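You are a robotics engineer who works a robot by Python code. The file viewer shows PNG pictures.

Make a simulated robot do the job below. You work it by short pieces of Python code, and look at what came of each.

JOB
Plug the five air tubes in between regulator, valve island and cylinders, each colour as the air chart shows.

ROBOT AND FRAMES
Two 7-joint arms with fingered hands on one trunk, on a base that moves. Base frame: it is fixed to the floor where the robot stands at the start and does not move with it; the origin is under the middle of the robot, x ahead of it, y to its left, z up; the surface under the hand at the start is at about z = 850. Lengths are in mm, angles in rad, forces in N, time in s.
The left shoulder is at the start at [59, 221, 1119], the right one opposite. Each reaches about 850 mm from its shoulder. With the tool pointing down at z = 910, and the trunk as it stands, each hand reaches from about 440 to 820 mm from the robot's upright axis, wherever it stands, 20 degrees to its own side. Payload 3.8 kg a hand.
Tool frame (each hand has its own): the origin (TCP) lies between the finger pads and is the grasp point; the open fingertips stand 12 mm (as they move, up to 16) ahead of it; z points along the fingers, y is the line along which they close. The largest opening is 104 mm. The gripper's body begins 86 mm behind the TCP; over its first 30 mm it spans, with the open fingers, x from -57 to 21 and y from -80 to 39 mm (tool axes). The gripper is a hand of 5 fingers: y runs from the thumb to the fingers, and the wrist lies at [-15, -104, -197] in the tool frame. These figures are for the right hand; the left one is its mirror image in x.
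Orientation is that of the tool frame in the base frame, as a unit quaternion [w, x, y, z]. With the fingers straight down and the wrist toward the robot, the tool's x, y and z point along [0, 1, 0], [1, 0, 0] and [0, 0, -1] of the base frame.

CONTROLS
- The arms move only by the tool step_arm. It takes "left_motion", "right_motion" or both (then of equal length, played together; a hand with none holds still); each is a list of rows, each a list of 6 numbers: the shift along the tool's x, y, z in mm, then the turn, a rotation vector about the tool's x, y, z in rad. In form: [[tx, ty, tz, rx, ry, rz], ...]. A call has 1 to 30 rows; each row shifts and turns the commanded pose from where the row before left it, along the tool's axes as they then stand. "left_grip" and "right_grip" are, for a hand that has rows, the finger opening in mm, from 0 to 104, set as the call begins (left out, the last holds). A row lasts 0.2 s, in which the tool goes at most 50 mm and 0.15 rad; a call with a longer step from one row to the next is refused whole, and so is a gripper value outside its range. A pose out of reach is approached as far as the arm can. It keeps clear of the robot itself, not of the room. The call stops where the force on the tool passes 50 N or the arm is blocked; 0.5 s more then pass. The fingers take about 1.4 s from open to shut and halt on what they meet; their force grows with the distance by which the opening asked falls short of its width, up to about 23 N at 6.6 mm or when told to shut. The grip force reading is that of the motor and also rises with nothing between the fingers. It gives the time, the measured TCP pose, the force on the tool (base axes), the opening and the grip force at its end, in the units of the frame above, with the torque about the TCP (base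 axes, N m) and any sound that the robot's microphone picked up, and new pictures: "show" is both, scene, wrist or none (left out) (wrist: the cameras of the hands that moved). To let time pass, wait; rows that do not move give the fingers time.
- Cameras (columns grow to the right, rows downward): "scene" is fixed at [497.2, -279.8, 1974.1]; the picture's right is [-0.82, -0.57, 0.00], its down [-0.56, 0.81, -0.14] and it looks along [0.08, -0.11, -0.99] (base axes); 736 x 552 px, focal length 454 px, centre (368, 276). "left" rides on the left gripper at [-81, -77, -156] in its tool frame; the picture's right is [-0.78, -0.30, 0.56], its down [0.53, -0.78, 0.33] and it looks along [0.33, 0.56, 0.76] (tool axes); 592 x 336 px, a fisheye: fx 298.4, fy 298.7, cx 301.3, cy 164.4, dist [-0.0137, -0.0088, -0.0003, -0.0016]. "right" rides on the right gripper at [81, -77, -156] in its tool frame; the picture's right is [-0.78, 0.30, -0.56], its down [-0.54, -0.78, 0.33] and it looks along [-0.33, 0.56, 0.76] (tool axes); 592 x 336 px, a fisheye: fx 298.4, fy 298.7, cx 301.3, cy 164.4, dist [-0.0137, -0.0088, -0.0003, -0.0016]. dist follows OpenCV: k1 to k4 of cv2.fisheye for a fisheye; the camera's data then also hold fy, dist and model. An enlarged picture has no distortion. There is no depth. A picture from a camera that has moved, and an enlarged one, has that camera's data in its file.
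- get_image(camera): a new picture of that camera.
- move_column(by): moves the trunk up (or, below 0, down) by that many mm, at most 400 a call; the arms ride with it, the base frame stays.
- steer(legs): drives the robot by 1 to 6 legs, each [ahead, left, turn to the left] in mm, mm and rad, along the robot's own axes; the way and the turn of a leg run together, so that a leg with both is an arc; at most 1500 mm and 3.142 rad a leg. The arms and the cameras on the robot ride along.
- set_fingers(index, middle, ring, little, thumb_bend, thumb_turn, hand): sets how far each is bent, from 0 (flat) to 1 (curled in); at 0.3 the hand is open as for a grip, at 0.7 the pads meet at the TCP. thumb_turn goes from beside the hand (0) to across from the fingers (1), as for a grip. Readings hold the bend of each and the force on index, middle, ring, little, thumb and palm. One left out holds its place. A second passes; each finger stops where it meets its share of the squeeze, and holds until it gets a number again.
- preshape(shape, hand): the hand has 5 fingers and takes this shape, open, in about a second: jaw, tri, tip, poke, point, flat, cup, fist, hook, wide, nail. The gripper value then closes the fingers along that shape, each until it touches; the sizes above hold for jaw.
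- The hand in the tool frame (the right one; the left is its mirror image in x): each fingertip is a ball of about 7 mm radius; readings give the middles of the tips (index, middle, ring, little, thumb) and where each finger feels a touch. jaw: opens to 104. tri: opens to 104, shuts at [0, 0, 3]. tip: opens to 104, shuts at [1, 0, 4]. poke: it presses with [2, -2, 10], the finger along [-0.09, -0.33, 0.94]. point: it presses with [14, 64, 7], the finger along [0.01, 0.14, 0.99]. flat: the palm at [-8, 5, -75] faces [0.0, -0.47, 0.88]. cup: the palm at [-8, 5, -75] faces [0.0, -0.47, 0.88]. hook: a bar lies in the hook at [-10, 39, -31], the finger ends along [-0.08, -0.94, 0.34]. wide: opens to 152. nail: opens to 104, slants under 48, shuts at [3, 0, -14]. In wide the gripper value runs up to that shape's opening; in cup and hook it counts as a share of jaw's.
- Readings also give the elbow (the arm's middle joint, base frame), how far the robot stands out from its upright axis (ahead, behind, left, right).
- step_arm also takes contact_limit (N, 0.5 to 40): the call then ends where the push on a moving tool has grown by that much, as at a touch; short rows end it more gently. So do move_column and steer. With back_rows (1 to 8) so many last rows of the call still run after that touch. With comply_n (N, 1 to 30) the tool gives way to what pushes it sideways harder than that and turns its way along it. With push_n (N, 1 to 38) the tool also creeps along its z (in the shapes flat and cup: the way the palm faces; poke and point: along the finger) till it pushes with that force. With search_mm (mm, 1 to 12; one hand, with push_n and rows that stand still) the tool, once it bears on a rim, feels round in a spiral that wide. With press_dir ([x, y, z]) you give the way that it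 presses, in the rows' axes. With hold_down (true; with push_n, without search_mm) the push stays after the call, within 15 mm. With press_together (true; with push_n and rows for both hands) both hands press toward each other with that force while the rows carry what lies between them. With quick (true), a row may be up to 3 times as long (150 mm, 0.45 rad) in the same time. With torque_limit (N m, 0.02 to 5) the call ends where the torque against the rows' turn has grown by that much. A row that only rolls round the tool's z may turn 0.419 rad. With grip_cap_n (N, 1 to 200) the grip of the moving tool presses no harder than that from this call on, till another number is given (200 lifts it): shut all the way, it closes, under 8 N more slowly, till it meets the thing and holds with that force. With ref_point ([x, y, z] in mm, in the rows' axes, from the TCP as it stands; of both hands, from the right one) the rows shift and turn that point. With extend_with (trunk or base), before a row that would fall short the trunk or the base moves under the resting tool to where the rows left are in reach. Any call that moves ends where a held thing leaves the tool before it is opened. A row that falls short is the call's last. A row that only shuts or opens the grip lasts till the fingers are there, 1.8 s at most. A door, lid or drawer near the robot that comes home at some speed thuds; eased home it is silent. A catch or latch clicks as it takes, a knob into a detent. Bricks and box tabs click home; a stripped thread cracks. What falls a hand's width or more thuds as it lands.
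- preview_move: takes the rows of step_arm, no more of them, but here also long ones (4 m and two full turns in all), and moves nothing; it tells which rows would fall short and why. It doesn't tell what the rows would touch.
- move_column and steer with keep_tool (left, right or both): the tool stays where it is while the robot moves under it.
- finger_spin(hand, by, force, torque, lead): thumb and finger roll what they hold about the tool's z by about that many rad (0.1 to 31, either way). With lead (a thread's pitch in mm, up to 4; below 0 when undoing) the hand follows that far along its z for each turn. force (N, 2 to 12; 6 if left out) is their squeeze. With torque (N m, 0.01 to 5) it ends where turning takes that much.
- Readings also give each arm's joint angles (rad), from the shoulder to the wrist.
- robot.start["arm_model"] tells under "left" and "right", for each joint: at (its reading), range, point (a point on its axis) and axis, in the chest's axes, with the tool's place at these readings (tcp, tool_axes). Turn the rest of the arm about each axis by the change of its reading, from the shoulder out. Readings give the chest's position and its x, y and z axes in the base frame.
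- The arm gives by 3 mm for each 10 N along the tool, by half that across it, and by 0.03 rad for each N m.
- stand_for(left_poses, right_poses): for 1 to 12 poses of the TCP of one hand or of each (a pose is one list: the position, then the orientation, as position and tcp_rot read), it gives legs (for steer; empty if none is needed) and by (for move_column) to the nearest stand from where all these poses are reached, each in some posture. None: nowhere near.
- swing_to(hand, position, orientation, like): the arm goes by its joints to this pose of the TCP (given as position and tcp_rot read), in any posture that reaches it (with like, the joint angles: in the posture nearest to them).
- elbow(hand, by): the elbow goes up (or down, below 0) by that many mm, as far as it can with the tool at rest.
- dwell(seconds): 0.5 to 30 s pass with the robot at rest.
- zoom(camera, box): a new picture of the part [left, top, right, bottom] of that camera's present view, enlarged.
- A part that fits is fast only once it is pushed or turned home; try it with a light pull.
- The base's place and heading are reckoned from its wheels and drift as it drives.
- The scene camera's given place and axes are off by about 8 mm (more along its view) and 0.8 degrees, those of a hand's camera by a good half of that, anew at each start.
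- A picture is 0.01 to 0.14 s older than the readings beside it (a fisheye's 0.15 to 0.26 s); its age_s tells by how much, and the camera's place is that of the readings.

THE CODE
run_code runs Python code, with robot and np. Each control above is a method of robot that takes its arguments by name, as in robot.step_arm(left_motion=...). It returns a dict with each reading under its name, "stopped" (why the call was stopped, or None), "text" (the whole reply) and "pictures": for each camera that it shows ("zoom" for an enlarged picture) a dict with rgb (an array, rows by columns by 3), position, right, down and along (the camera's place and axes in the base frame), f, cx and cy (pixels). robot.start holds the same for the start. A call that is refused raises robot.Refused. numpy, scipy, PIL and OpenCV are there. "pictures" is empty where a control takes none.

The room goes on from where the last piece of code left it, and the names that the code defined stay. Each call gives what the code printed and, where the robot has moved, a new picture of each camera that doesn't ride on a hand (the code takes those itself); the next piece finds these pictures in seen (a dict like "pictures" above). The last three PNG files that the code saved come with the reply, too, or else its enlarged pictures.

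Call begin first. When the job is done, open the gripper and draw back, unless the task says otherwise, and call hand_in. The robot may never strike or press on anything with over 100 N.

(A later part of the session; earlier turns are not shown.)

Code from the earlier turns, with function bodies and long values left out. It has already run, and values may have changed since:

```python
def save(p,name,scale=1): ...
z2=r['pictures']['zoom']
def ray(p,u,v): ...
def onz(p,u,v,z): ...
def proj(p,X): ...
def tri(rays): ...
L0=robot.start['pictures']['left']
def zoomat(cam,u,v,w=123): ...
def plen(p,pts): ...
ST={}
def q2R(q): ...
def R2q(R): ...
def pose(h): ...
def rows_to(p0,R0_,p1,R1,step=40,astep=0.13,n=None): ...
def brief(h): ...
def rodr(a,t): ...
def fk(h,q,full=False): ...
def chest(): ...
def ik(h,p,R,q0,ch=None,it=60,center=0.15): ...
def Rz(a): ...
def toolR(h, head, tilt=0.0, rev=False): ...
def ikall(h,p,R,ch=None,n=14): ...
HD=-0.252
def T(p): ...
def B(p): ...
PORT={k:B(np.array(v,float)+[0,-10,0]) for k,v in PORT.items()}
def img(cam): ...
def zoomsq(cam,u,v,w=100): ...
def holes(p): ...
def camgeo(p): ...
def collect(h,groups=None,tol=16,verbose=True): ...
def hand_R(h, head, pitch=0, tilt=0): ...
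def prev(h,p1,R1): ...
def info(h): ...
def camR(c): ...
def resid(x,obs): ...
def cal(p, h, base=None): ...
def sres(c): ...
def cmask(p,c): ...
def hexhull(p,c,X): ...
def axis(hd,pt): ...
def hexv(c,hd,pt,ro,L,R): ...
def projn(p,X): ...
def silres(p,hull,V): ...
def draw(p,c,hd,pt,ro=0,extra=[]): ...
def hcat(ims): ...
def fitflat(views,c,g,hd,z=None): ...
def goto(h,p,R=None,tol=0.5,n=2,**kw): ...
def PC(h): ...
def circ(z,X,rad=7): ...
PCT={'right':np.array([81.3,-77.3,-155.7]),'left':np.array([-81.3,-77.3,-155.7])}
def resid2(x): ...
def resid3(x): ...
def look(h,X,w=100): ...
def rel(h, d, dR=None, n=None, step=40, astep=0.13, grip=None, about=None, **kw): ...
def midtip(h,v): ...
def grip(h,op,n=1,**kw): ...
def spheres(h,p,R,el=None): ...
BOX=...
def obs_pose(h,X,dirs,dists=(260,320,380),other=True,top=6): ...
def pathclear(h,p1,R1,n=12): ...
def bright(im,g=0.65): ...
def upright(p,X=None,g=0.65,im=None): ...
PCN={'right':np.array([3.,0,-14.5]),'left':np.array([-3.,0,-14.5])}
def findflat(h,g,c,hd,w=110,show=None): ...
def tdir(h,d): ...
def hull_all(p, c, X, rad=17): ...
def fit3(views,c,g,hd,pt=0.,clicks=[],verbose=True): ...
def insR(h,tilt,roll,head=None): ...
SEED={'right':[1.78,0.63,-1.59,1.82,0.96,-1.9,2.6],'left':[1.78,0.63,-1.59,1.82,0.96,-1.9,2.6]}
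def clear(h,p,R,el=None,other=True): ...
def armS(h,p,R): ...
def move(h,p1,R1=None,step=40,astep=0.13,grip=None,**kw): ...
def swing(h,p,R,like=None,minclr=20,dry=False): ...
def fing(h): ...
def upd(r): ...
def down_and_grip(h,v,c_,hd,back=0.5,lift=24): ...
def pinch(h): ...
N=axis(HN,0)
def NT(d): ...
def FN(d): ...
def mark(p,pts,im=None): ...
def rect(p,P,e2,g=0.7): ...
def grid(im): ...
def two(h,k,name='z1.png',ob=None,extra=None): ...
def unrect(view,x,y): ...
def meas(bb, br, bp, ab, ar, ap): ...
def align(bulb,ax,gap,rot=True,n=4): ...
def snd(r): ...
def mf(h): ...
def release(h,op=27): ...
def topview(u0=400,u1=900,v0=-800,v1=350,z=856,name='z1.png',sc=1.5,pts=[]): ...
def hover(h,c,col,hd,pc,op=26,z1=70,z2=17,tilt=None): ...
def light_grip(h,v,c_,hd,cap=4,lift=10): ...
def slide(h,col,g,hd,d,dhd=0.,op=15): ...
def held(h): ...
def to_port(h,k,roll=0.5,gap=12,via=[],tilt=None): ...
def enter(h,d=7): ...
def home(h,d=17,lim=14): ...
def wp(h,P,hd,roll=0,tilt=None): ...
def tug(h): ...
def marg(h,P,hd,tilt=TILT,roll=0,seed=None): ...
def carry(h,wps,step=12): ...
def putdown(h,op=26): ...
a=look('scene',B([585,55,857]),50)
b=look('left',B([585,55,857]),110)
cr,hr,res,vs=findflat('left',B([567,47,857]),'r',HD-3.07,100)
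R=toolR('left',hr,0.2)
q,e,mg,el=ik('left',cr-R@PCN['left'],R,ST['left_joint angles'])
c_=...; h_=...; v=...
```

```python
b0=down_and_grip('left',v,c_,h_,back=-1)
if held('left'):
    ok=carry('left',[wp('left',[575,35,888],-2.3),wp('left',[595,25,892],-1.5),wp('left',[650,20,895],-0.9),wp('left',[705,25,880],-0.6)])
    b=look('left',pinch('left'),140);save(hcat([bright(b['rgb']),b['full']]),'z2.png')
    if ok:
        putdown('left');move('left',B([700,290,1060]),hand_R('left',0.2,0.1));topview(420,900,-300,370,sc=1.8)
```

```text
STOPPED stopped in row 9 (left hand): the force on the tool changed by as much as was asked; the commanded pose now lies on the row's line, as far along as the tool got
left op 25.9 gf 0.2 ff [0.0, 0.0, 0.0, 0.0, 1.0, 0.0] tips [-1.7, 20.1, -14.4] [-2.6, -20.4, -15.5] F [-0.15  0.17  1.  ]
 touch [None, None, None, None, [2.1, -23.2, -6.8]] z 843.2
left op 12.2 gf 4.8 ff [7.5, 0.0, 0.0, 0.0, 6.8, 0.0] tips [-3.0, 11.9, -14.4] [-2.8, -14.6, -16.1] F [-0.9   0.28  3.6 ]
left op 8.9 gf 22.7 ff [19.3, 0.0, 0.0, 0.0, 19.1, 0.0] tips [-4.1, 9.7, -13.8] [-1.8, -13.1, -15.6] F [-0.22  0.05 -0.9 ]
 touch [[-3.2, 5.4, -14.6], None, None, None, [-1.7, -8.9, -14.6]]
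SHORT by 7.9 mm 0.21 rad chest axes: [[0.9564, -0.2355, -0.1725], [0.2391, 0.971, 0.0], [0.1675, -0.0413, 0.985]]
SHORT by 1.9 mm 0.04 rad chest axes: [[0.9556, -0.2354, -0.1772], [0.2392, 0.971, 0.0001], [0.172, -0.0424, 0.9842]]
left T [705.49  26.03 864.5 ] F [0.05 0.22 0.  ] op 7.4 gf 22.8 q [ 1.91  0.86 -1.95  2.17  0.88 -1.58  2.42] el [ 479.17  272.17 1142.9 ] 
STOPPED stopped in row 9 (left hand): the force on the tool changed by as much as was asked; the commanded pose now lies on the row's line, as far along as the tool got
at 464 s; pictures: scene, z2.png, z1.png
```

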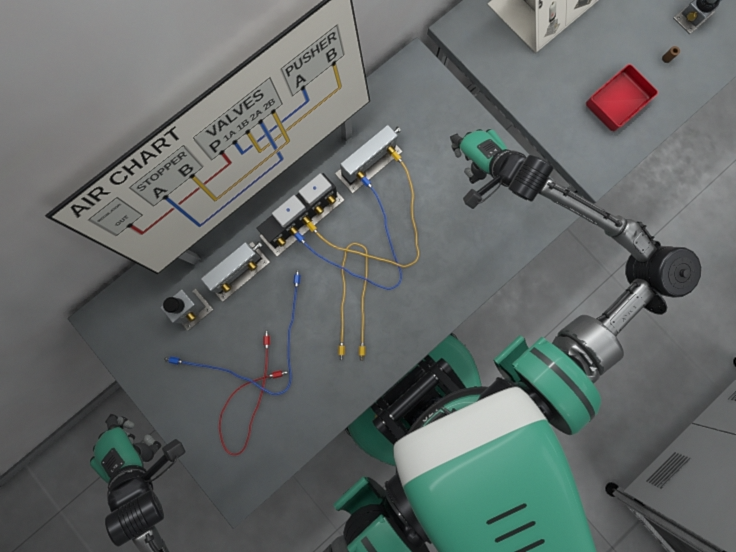

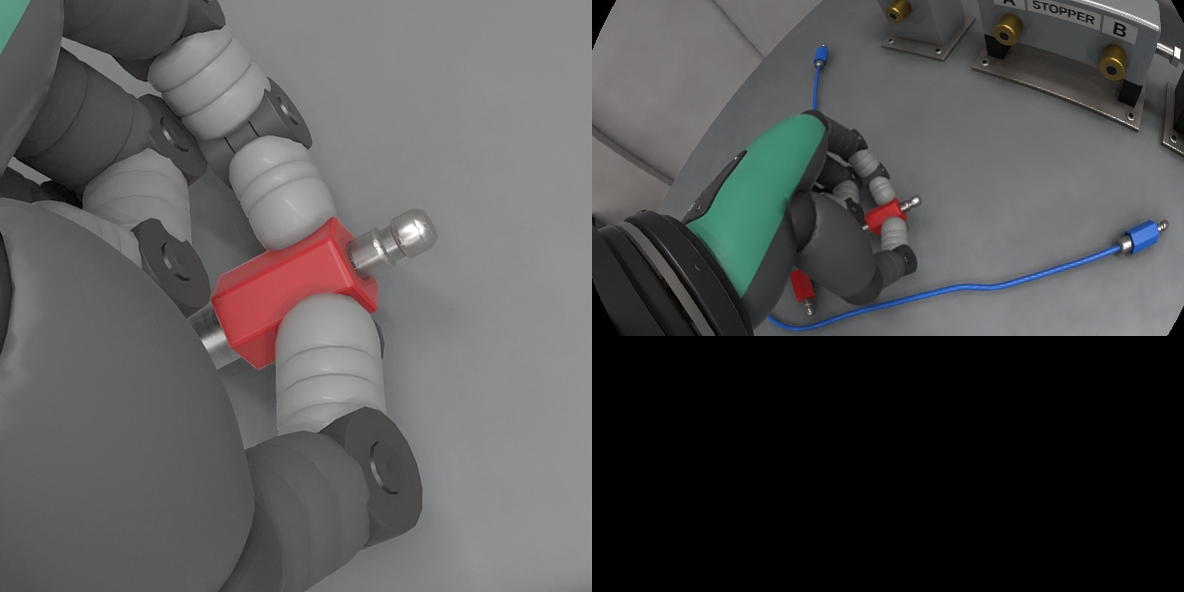

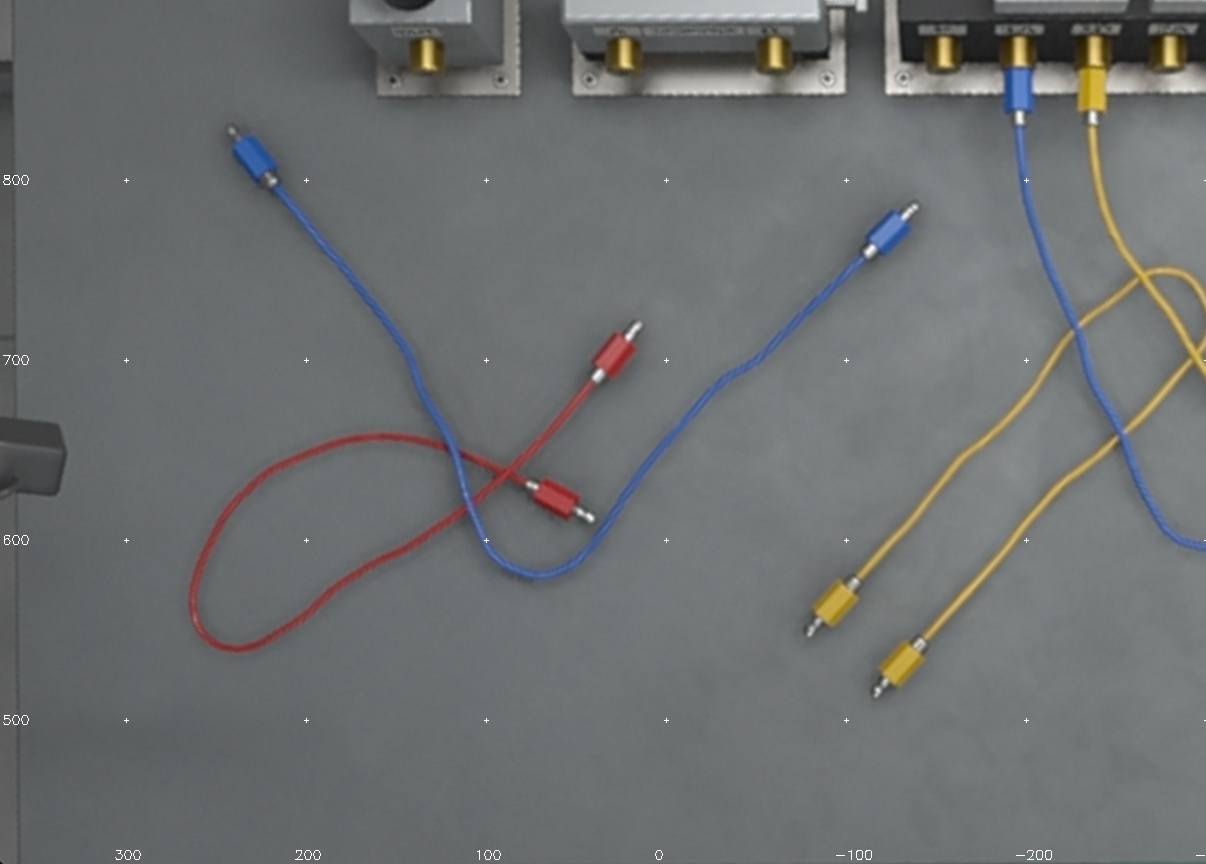

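```python
kn,e=tri([ray(cal(z2,'scene'),88,428),ray(cal(L0,'left'),518/1.5,31/1.5)]);print('knob top (start frame)',T(kn),e)
lf=img('left');print(proj(cal(lf,'left'),kn));save(lf,'z1.png',1.5)
cb,hb,res,vs=findflat('scene',B([812,229,857]),'b',HD+0.58,70)
for tilt in(0.3,0.4):
    R=toolR('left',hb,tilt);p=cb-R@PCN['left'];q,e,mg,el=ik('left',p,R,SEED['left']);print(tilt,q,e,mg,'cam',T(p+R@PCT['left']),'wrist',T(p+R@[15,-104,-197]))
Ri=insR('left',0.3,0.5);oth=[armS('left',PORT[k]-N*30-Ri@PCN['left'],Ri) for k in('SA','SB','P','OUT')]
op=obs_pose('right',PORT['SB']-N*15,[B([-0.35,-0.9,0.27]),B([-0.45,-0.86,0.25]),B([-0.25,-0.93,0.29])],dists=(520,580),other=oth)
```

```text
knob top (start frame) [884.12 114.43 970.66] [np.float64(5.549228218352177), np.float64(5.5492282183522565)]
[463.1   38.23]
scene plug [810.71 228.43 857.  ] hd 0.653 roll 0.02 res 0.30
0.3 [ 1.6   0.65 -1.61  1.12  0.99 -1.88  2.75] 2.679060551864263e-13 0.12292491770002556 cam [ 883.93  187.1  1015.03] wrist [ 817.35  102.61 1026.03]
0.4 [ 1.5   0.67 -1.47  1.2   0.82 -1.92  2.8 ] 2.509318708503937e-13 0.08656798576688818 cam [ 871.26  177.42 1017.55] wrist [ 804.23   92.58 1018.08]
T [ 703.11 -468.36  939.16] z [ 0.2   0.35 -0.92] clr 64 mg 0.29 D 580 (292, 60) [ 1.62  1.52 -1.55  1.7   2.57 -1.01 -1.44] el [ 321.06 -666.53 1113.77]
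T [ 718.49 -470.58  959.19] z [ 0.39  0.26 -0.88] clr 84 mg 0.36 D 580 (292, 60) [ 1.67  1.54 -1.54  1.76  2.5  -0.95 -1.59] el [ 314.68 -667.53 1116.87]
T [ 730.05 -416.88  924.19] z [ 0.2   0.35 -0.92] clr 49 mg 0.37 D 520 (292, 60) [ 1.46  1.39 -1.4   1.71  2.49 -0.9  -1.36] el [ 355.55 -658.21 1100.7 ]
T [ 745.43 -419.1   944.22] z [ 0.39  0.26 -0.88] clr 56 mg 0.45 D 520 (292, 60) [ 1.51  1.41 -1.4   1.76  2.41 -0.84 -1.49] el [ 350.85 -659.83 1106.23]
at 464 s; pictures: z1.png
```

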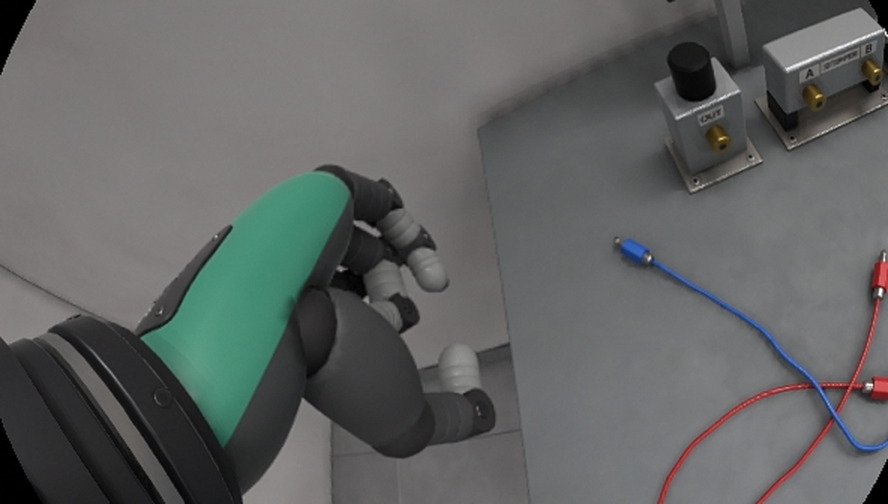

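```python
BOX[3]=([860,95,850],[910,150,976]);BOX[2]=([835,-560,850],[960,60,966])
OBSR=op[1]
print(pathclear('right',*OBSR),prev('right',*OBSR)['text'][:60])
move('right',*OBSR);info('right')
R=toolR('left',hb,0.4);p=cb-R@PCN['left']
move('left',B([760,230,990]),toolR('left',HD-0.3,0.3));info('left')
print(pathclear('left',p+[0,0,70],R))
c_,h_,res,v=hover('left',cb,'b',hb,PCN['left'],op=25,tilt=0.4,z1=50)
a=look('right',B([850,150,940]),110)
save(hcat([bright(v['ov']),v['full'],upright(a)]),'z1.png')
```

```text
83.61119465624529 every row is in reach
right fingertips at the last pose, as 
right T [ 717.22 -470.32  961.  ] F [-0.66  0.55 -0.8 ] op 26.9 gf 0.1 q [ 1.7   1.54 -1.56  1.76  2.5  -0.95 -1.59] el [ 314.62 -665.68 1118.1 ] 
left T [756.56 230.73 989.6 ] F [-0.05  0.61 -0.5 ] op 26.3 gf 0.0 q [ 2.01  1.24 -1.72  1.93  0.98 -1.63  2.  ] el [ 385.41  333.12 1148.  ] 
22.247853098736172
left T [814.83 230.24 860.1 ] F [-0.75  0.12 -0.3 ] op 25.5 gf 0.1 q [ 1.69  0.67 -1.75  1.2   1.04 -1.85  2.85] el [ 512.53  225.62 1104.8 ] 
left plug [811.16 228.33 857.  ] hd 0.651 roll -0.19 res 0.19
mid-plug [-0.48  0.87 16.31] dhd -0.002
at 472 s; pictures: scene, z1.png
```

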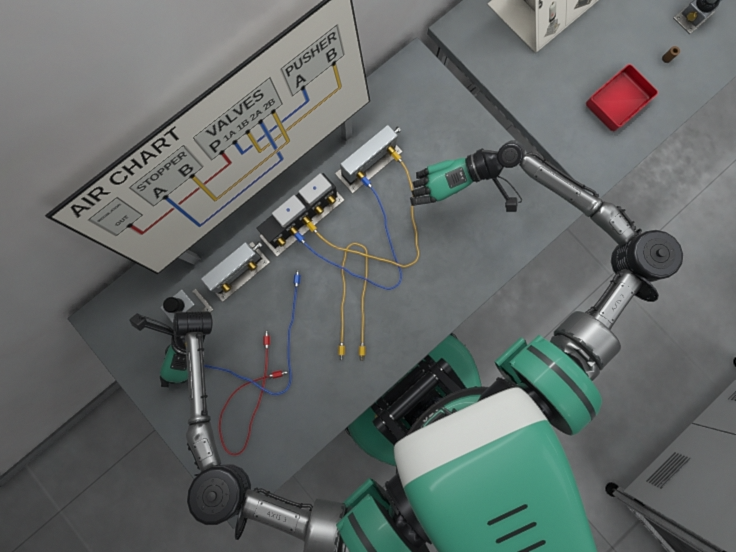

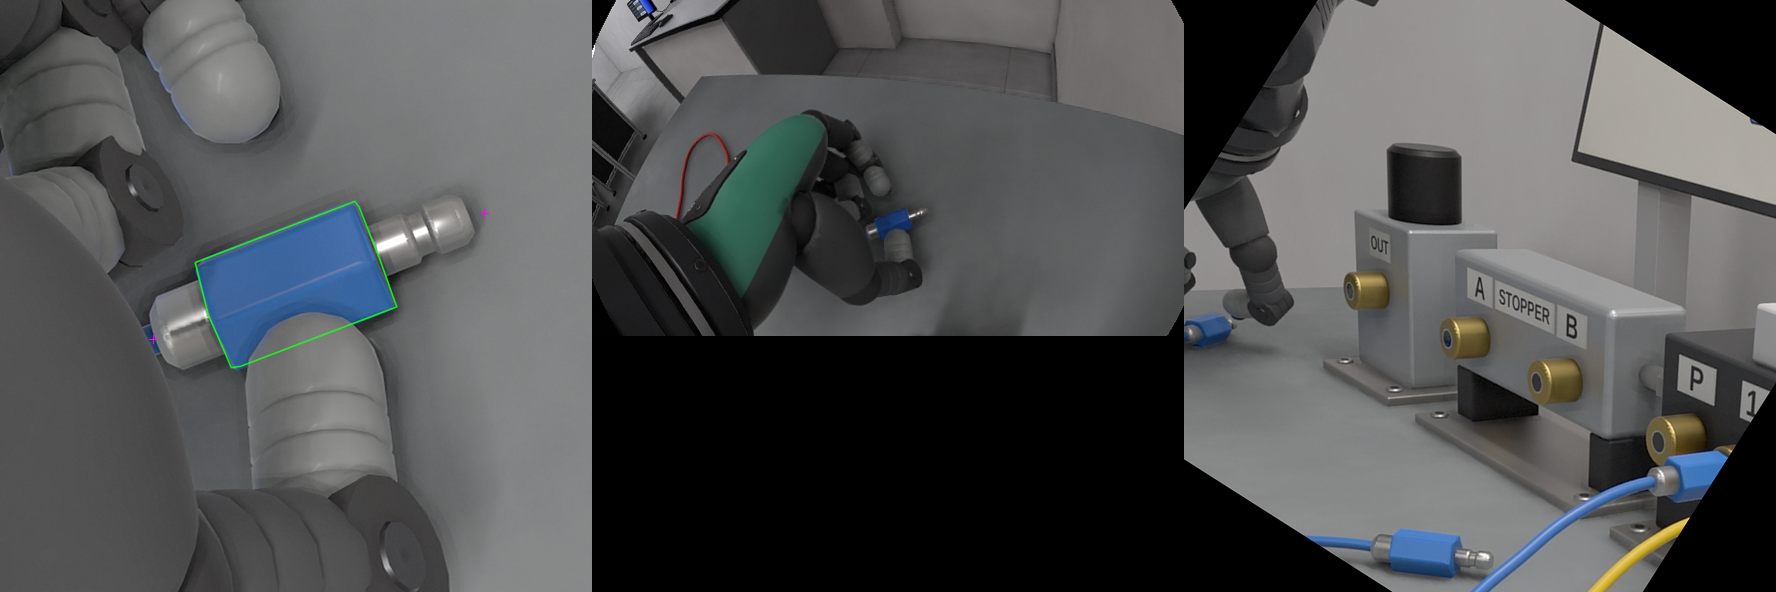

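```python
b0=down_and_grip('left',v,c_,h_,back=1.5)
W=[wp('left',[775,205,925],0.3,tilt=0.4),wp('left',[740,130,1030],-0.5,tilt=0.6),wp('left',[700,-10,1120],-1.2,tilt=0.8),wp('left',[690,-110,1120],-1.3,tilt=0.8)]
for P_,R_ in W:
    q,e,mg,el=ik('left',P_,R_,ST['left_joint angles']);print(q,'%.1f %.2f'%(e,mg),clear('left',P_,R_,el))
if held('left'):
    ok=carry('left',W[:2]);topview(420,900,-300,370,sc=1.8)
```

```text
STOPPED stopped in row 10 (left hand): the force on the tool changed by as much as was asked; the commanded pose now lies on the row's line, as far along as the tool got
left op 25.4 gf 0.0 ff [0.5, 0.7, 0.1, 0.1, 0.0, 0.0] tips [-1.8, 19.5, -12.5] [-3.0, -20.8, -14.6] F [0.02 0.73 0.8 ]
 touch [[2.6, 14.7, -7.3], [11.3, 2.2, -23.8], None, None, None] z 843.3
left op 13.0 gf 5.2 ff [2.5, 0.4, 0.0, 0.0, 4.3, 0.0] tips [-3.8, 12.2, -13.9] [-3.4, -15.6, -15.2] F [ 0.51 -0.38  1.6 ]
left op 8.0 gf 9.9 ff [9.9, 0.0, 0.0, 0.0, 10.1, 0.0] tips [-4.3, 10.2, -14.0] [-3.1, -15.2, -14.4] F [-0.14 -0.24 -0.7 ]
 touch [[-3.1, 5.3, -12.6], None, None, None, [-4.5, -9.3, -12.3]]
[ 1.69  0.92 -1.61  1.69  0.89 -1.9   2.68] 0.0 0.11 35.08166553004662
[ 1.71  1.3  -1.37  2.24  0.84 -1.51  2.19] 0.0 0.27 95.59977676233164
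[ 1.81  1.31 -1.25  2.31  1.25 -1.06  1.77] 0.0 0.20 131.39564261284775
[ 1.8   1.   -1.24  2.29  1.12 -1.16  1.93] 0.0 0.23 116.41504629192093
left T [ 745.08  128.54 1015.3 ] F [-0.82 -0.01 -0.7 ] op 7.5 gf 10.7 q [ 2.02  1.31 -1.69  2.25  0.89 -1.46  2.23] el [ 366.17  337.67 1142.1 ]
at 486 s; pictures: scene, z1.png
```

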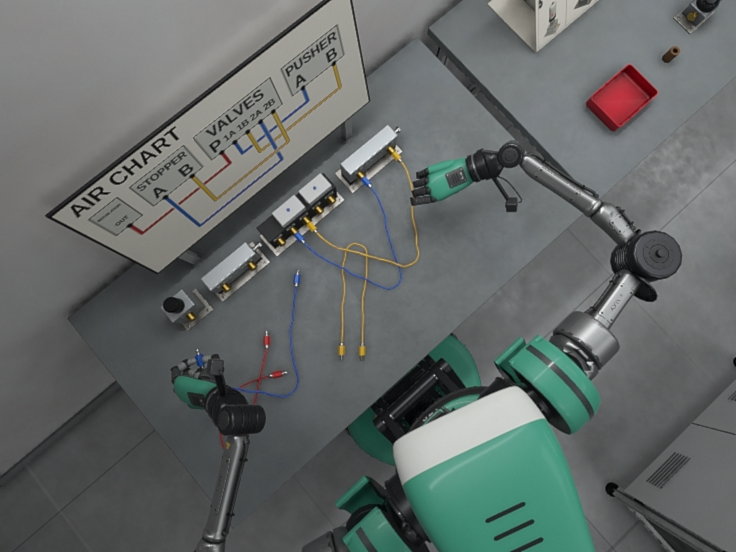

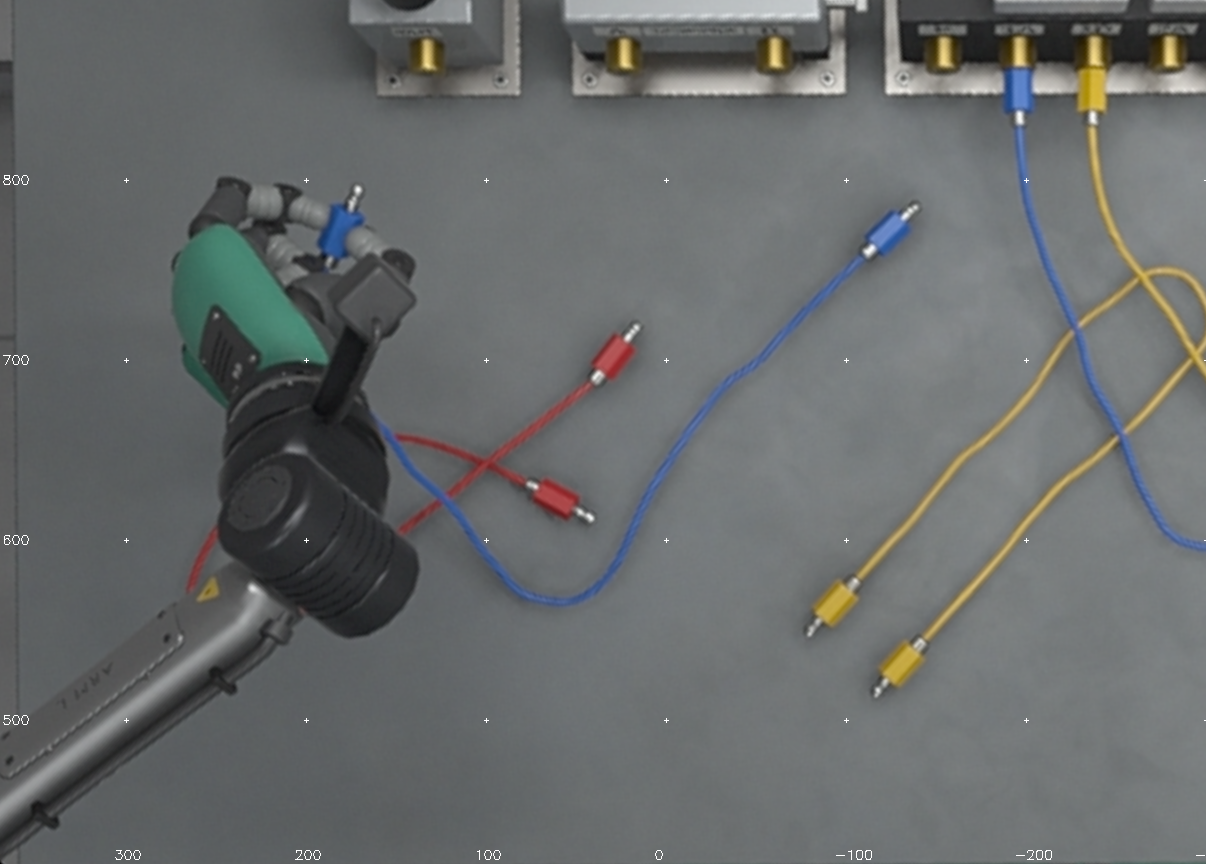

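```python
ok=carry('left',[wp('left',[700,0,1120],-0.8,tilt=0.8),wp('left',[690,-80,1110],-0.8,tilt=0.8),wp('left',[740,-70,1020],-0.5,tilt=0.6)])
topview(420,900,-300,370,sc=1.5,name='z2.png')
if ok and to_port('left','SA',roll=0.5,tilt=0.4,via=[wp('left',[785,-20,945],-0.1,0.3,tilt=0.45)]): two('left','SA')
```

```text
left T [ 745.8   -73.15 1005.1 ] F [ 0.49 -0.7  -1.  ] op 7.5 gf 10.3 q [ 1.98  0.62 -1.69  2.09  0.93 -1.74  2.67] el [ 513.56  213.19 1176.7 ] 
left T [814.15   5.47 886.7 ] F [-0.08  0.7   0.4 ] op 7.5 gf 10.3 q [ 1.72  0.73 -1.62  1.67  1.18 -1.47  2.75] el [ 504.45  242.95 1113.  ] 
left op 7.5 gf 10.3 ff [10.6, 0.2, 0.1, 0.1, 10.5, 0.1] tips [-2.8, 9.1, -12.8] [-2.1, -13.0, -14.8] F [-0.08  0.7   0.4 ]
at 498 s; pictures: scene, z2.png, z1.png
```

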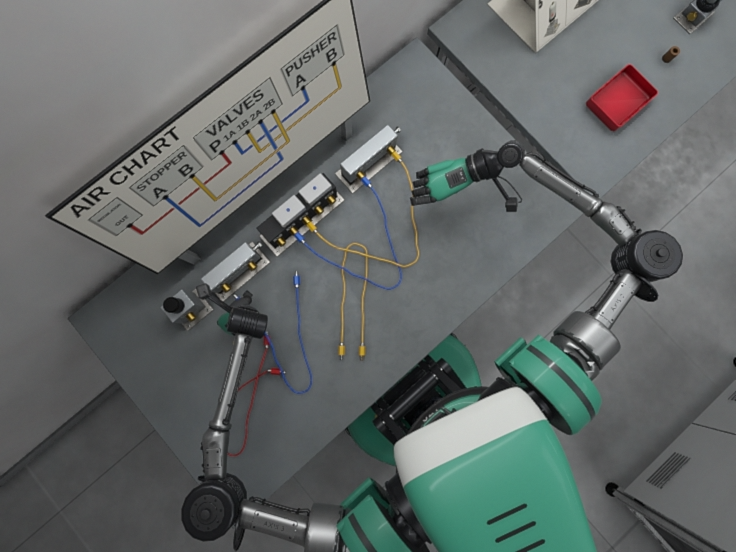

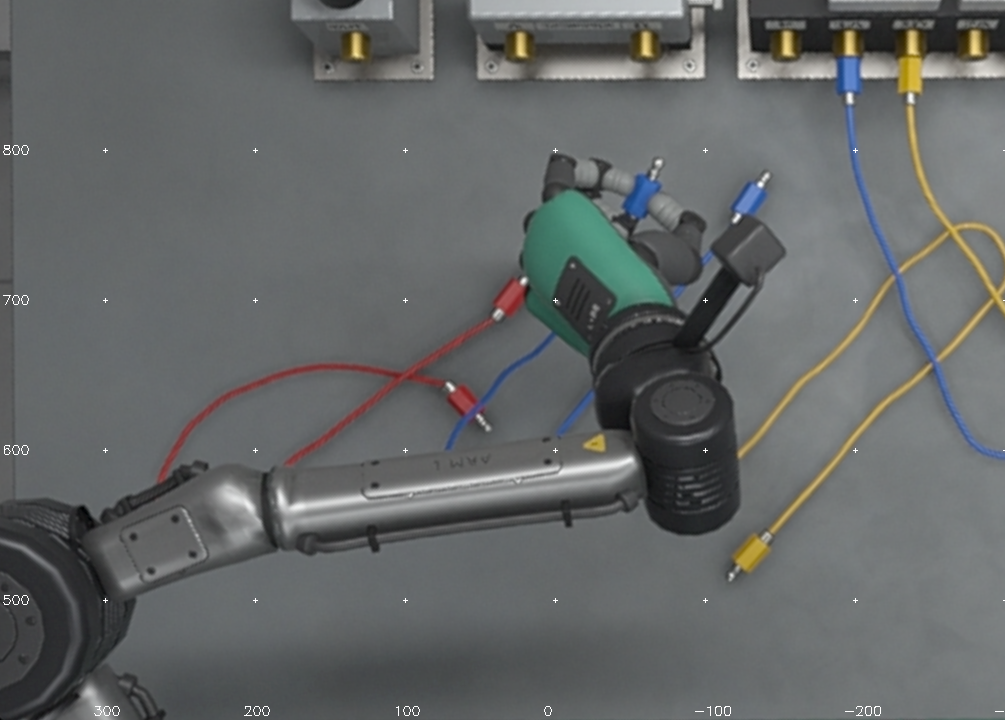

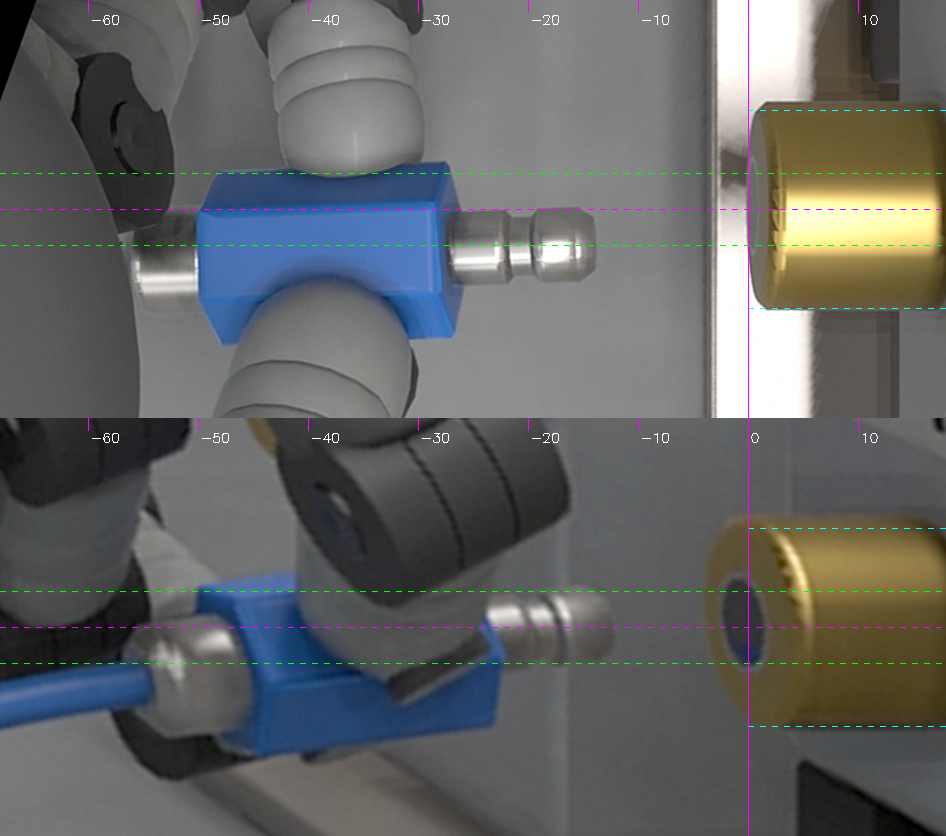

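```python
bulb,ax=meas((562,245),(165,261),(757,205),(582,623),(198,675),(744,620))
align(bulb,ax,3);info('left');two('left','SA')
```

```text
bulb [-17.19  -3.84   0.77] miss 0.61 axis [99.18  4.76 11.89]
left T [822.24  10.96 888.1 ] F [ 0.44 -0.51 -0.3 ] op 7.5 gf 10.2 q [ 1.72  0.68 -1.59  1.51  1.3  -1.52  2.58] el [ 510.17  227.18 1117.  ]
at 500 s; pictures: scene, z1.png
```

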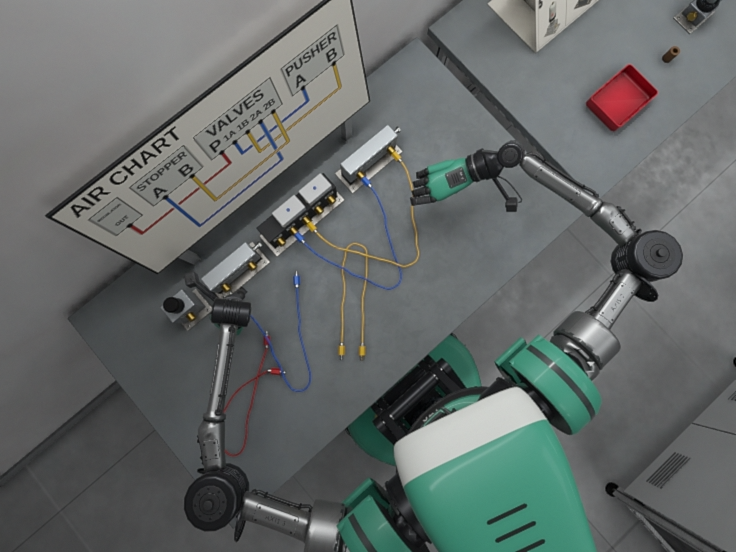

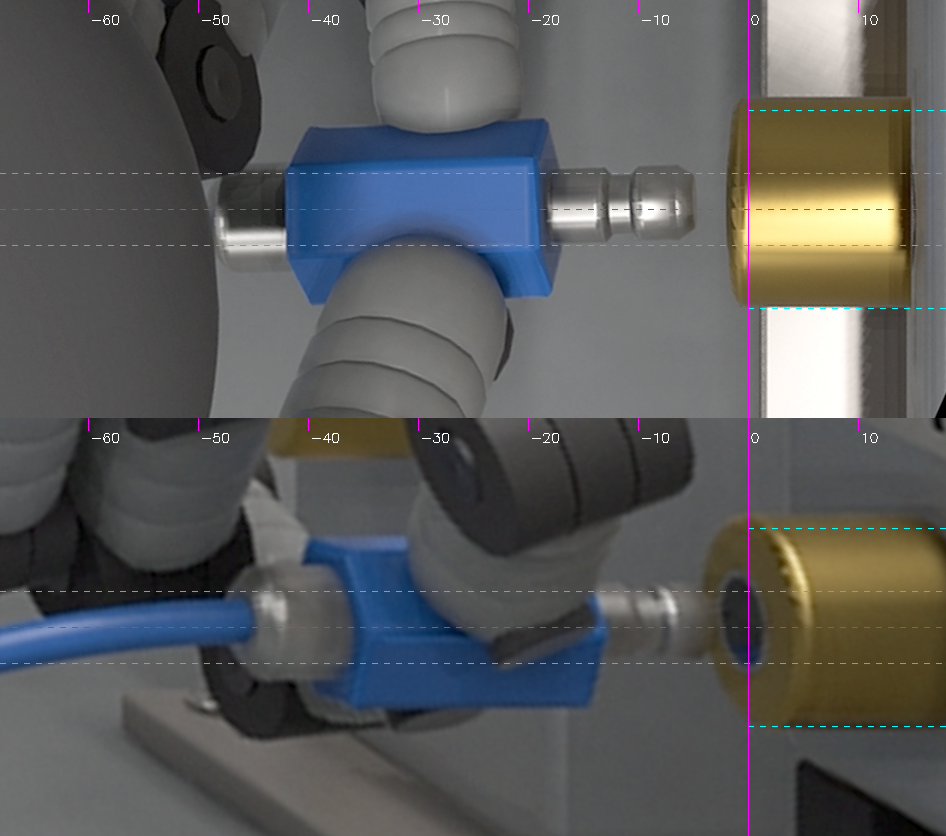

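```python
f=enter('left',7);rel('left',FN([0.5,1.0,0]),n=1);f=mf('left');two('left','SA','z1.png')
if np.linalg.norm(f)<4:
    ok=home('left',lim=17);two('left','SA','z2.png')
```

```text
force [-2.29 -0.15 -0.58] pos [-18.76   2.13   0.01]
force [-2.74 -0.27 -1.33] pos [-18.9    2.3    0.41]
SOUND ['heard: snap']
force [-14.01  -0.96  -0.28] pos [-8.31  4.05  1.61]
left op 5.8 gf 23.1 ff [21.7, 0.1, 0.0, 0.0, 21.4, 0.0] tips [-2.8, 9.1, -12.8] [-2.5, -13.0, -15.0] F [-13.92  -0.9   -0.4 ]
at 509 s; pictures: scene, z1.png, z2.png
```

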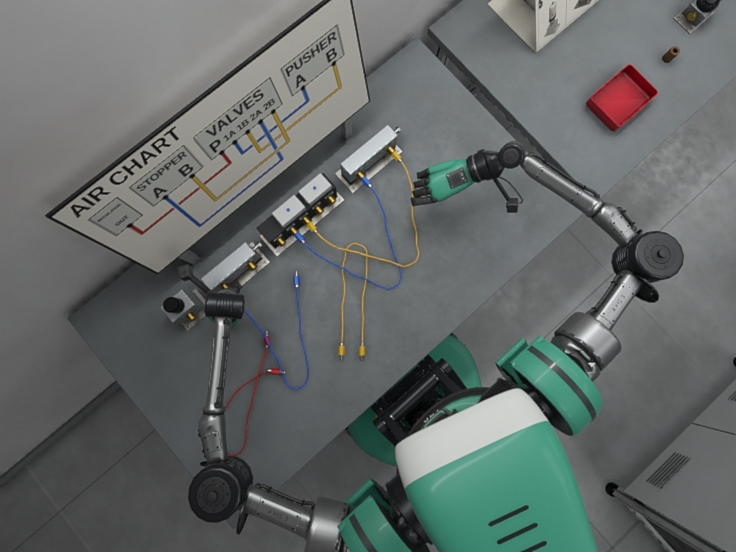

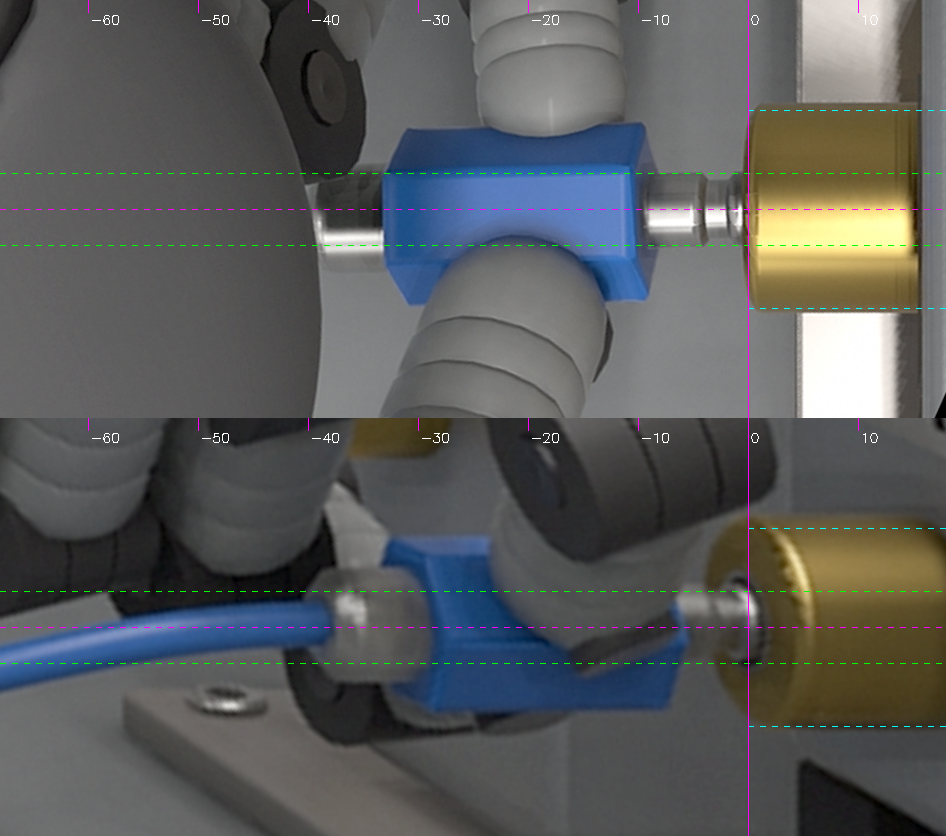

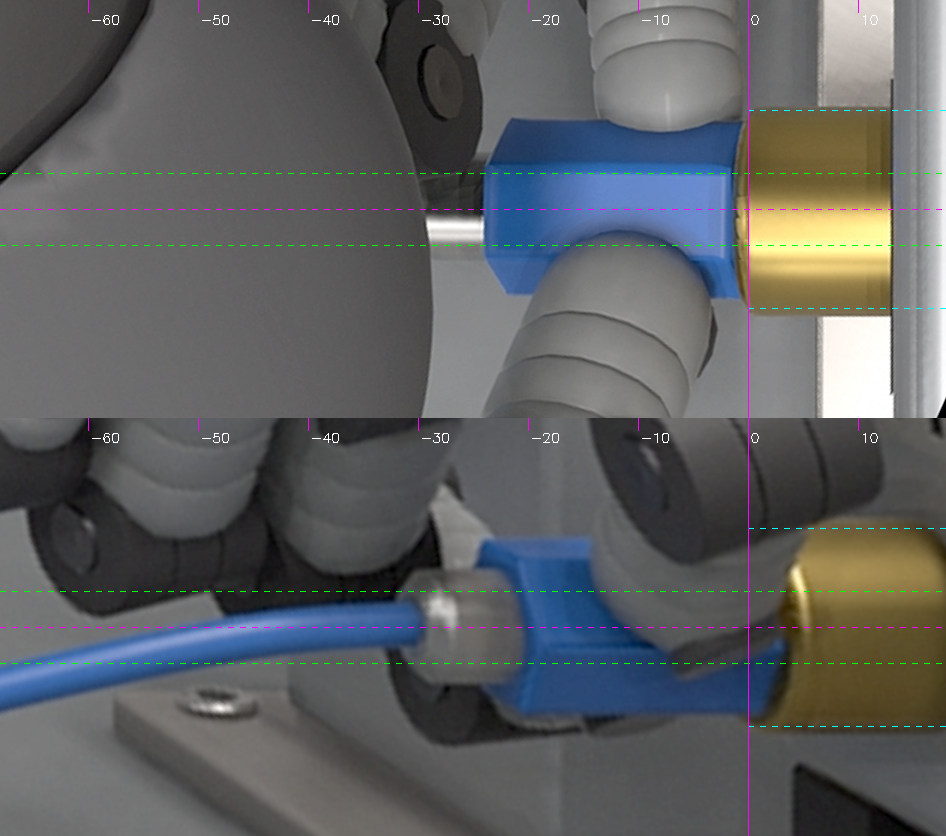

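```python
f=tug('left')
release('left')
move('left',B([740,100,1020]),hand_R('left',0.7,0.2));move('left',B([700,290,1060]),hand_R('left',0.2,0.1));info('left')
topview(420,900,-400,300,sc=1.8)
```

```text
force [-13.64  -1.12  -0.36] pos [-8.31  4.05  1.71]
force [-8.44 -1.13 -0.75] pos [-8.84  3.97  1.53]
force [ 2.51 -2.25  0.61] pos [-10.15   2.66   0.91]
force [ 4.78 -3.33 -0.74] pos [-10.44   2.75   1.02]
left op 27.9 gf 0.1 ff [0.0, 0.0, 0.0, 0.0, 0.0, 0.1] tips [-1.4, 21.4, -14.2] [-3.2, -20.8, -14.6] F [ 0.02 -0.1   0.5 ]
left T [798.04  34.37 944.1 ] F [ 0.02 -0.1   0.1 ] op 27.9 gf 0.0 q [ 1.8   0.79 -1.54  1.63  1.35 -1.62  2.56] el [ 491.82  253.13 1133.  ] 
left T [ 698.7   292.66 1060.2 ] F [-0.31 -0.39  0.1 ] op 27.6 gf 0.1 q [ 2.06  1.63 -1.5   1.95  1.36 -1.27  0.52] el [ 274.4   358.03 1124.5 ]
at 523 s; pictures: scene, z1.png
```

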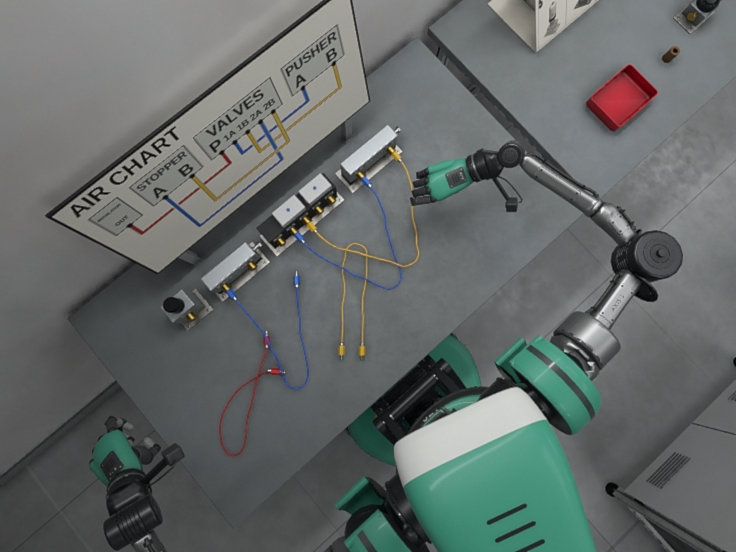

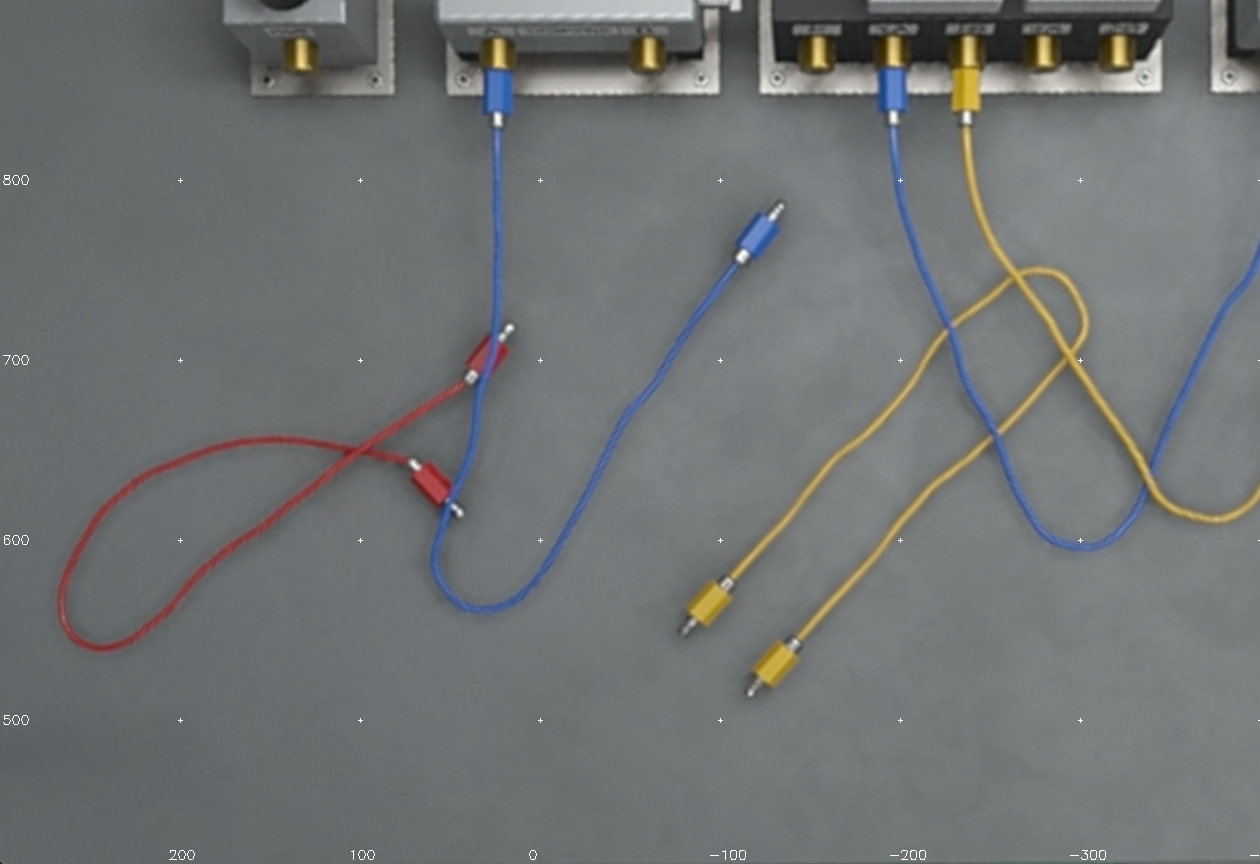

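```python
cb,hb,res,vs=findflat('scene',B([769,-121,857]),'b',HD-0.65,70)
for tilt in(0.1,0.25):
    R=toolR('right',hb,tilt);p=cb-R@PCN['right']
    print(robot.stand_for(right_poses=[[*map(float,p),*R2q(R)],[*map(float,p+[0,0,40]),*R2q(R)]])['text'])
cp,cR=chest();base=np.array([164.6,-204.9,0])
def chest_at(du,dv,dh,dz): return base+B([du,dv,0])+Rz(dh)@(cp-base)+[0,0,dz],Rz(dh)@cR
R=toolR('right',hb,0.25);p=cb-R@PCN['right']
seeds=[[1.6,0.3,-1.6,1.0,1.1,-1.8,2.8],[1.6,0.3,-1.6,1.0,-2.0,1.8,-0.3],[1.2,0.3,-1.6,0.6,-1.8,1.7,0.2]]
for du,dv,dh in[(0,0,0),(0,90,0),(40,90,0),(0,60,0.3),(0,60,0.6)]:
    o=[]
    for dz in(0,100,200):
        ch=chest_at(du,dv,dh,dz);rr=[ik('right',p,R,s_,ch,it=50) for s_ in seeds]
        o.append(' '.join('%5.2f'%(mg if e<2 else -e/100) for q,e,mg,el in rr))
    print(du,dv,dh,' | '.join(o))
```

```text
scene plug [ 768.01 -120.71  857.  ] hd -0.651 roll -0.12 res 0.14
legs: [[75.0, 75.0, 0.0], [0.0, 0.0, 0.262]]
by: 0.0
legs: [[75.0, 150.0, 0.0]]
by: 0.0
0 0 0 -0.81 -0.84 -0.84 | -0.90 -1.06 -1.76 | -1.38 -1.50 -1.50
0 90 0 -0.63  0.09  0.09 | -0.07  0.17  0.17 | -0.48 -0.39 -0.39
40 90 0 -0.75  0.14  0.14 | -0.99  0.19  0.19 | -0.08  0.10  0.10
0 60 0.3 -1.64  0.14  0.14 | -1.42  0.21  0.21 | -0.03  0.30  0.30
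0 60 0.6 -1.98  0.11  0.11 | -2.23  0.23  0.23 | -0.47  0.35  0.35
at 523 s; pictures: scene, 883_zoom.png
```

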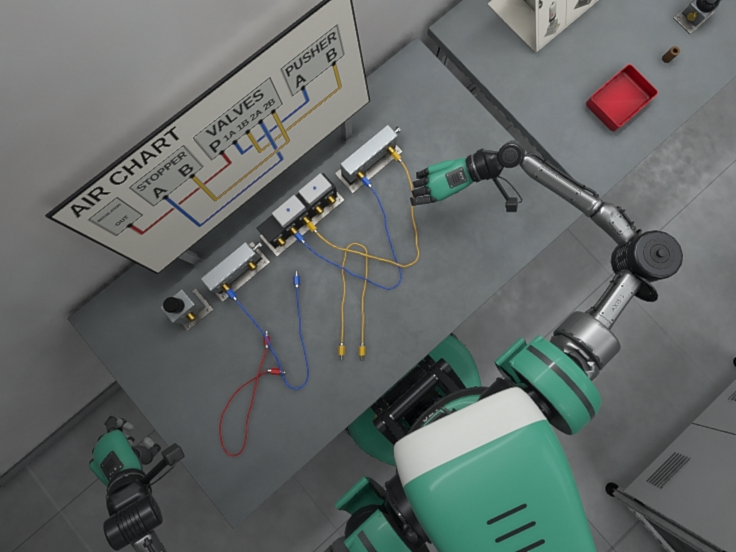

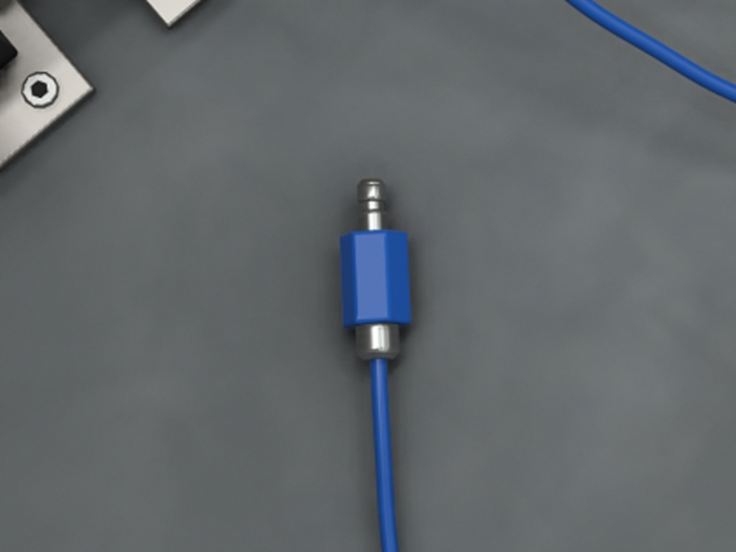

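```python
r=upd(robot.move_column(by=100));print(r['stopped'],ST['chest position'],ST['chest axes'])
r=upd(robot.steer(legs=[[10,100,0]],contact_limit=10));print(r['stopped'],ST['robot x, y, heading'],ST['stands out']);info('left');info('right')
BOX[5]=([0,-230,700],[380,110,1500])
R=toolR('right',hb,0.25);p=cb-R@PCN['right']
for dz in(0,50,100):
    q,e,mg,el=ik('right',p+[0,0,dz],R,[1.6,0.3,-1.6,1.0,-2.0,1.8,-0.3]);print(q,e,mg,T(el),clear('right',p+[0,0,dz],R,el))
Ri=insR('right',0.35,0.7)
for back in(12,50):
    q,e,mg,el=ik('right',PORT['2A']-N*back-Ri@PCN['right'],Ri,[1.6,0.6,-1.6,1.4,-1.9,1.5,-0.4]);print(q,e,mg,T(el))
```

```text
None [155.6, -200.9, 1227.7] [[0.9688, -0.2387, -0.0666], [0.2392, 0.971, 0.0], [0.0647, -0.0159, 0.9978]]
None [197.8, -107.5, -0.241] [554.0, 362.0, 571.0, 566.0]
left T [ 709.5   391.47 1159.7 ] F [-0.17 -0.15  0.4 ] op 27.6 gf 0.1 q [ 1.61  1.54 -1.19  1.85  1.33 -1.24  0.52] el [ 281.68  457.28 1234.1 ] 
right T [ 726.27 -369.89 1061.  ] F [0.17 0.56 0.4 ] op 26.9 gf 0.1 q [ 0.89  1.4  -0.79  1.64  2.37 -1.02 -1.53] el [ 320.08 -558.95 1192.7 ] 
[ 1.33 -0.3  -1.83  0.29 -1.88  1.81 -0.19] 8.266989992775079 0.10331781091548242 [ 505.78 -161.67 1136.09] -30.0
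[ 1.46 -0.21 -1.89  0.49 -1.74  1.89 -0.13] 1.0270939990403523e-09 0.12012120583078523 [ 523.42 -185.05 1166.51] 16.139875941553555
[ 1.61 -0.15 -1.97  0.65 -1.57  1.93 -0.07] 4.611684456398202e-13 0.07641867201131314 [ 534.43 -204.12 1204.89] 16.411305718036786
[ 1.38  0.77 -1.57  1.34 -1.86  1.12 -0.71] 8.740346726764001e-13 0.8864155145098367 [ 476.32 -456.4  1166.31]
[ 1.36  0.88 -1.56  1.54 -1.91  1.14 -0.61] 2.474288623129508e-13 0.871867155847567 [ 453.94 -481.7  1167.18]
at 528 s; pictures: scene
```

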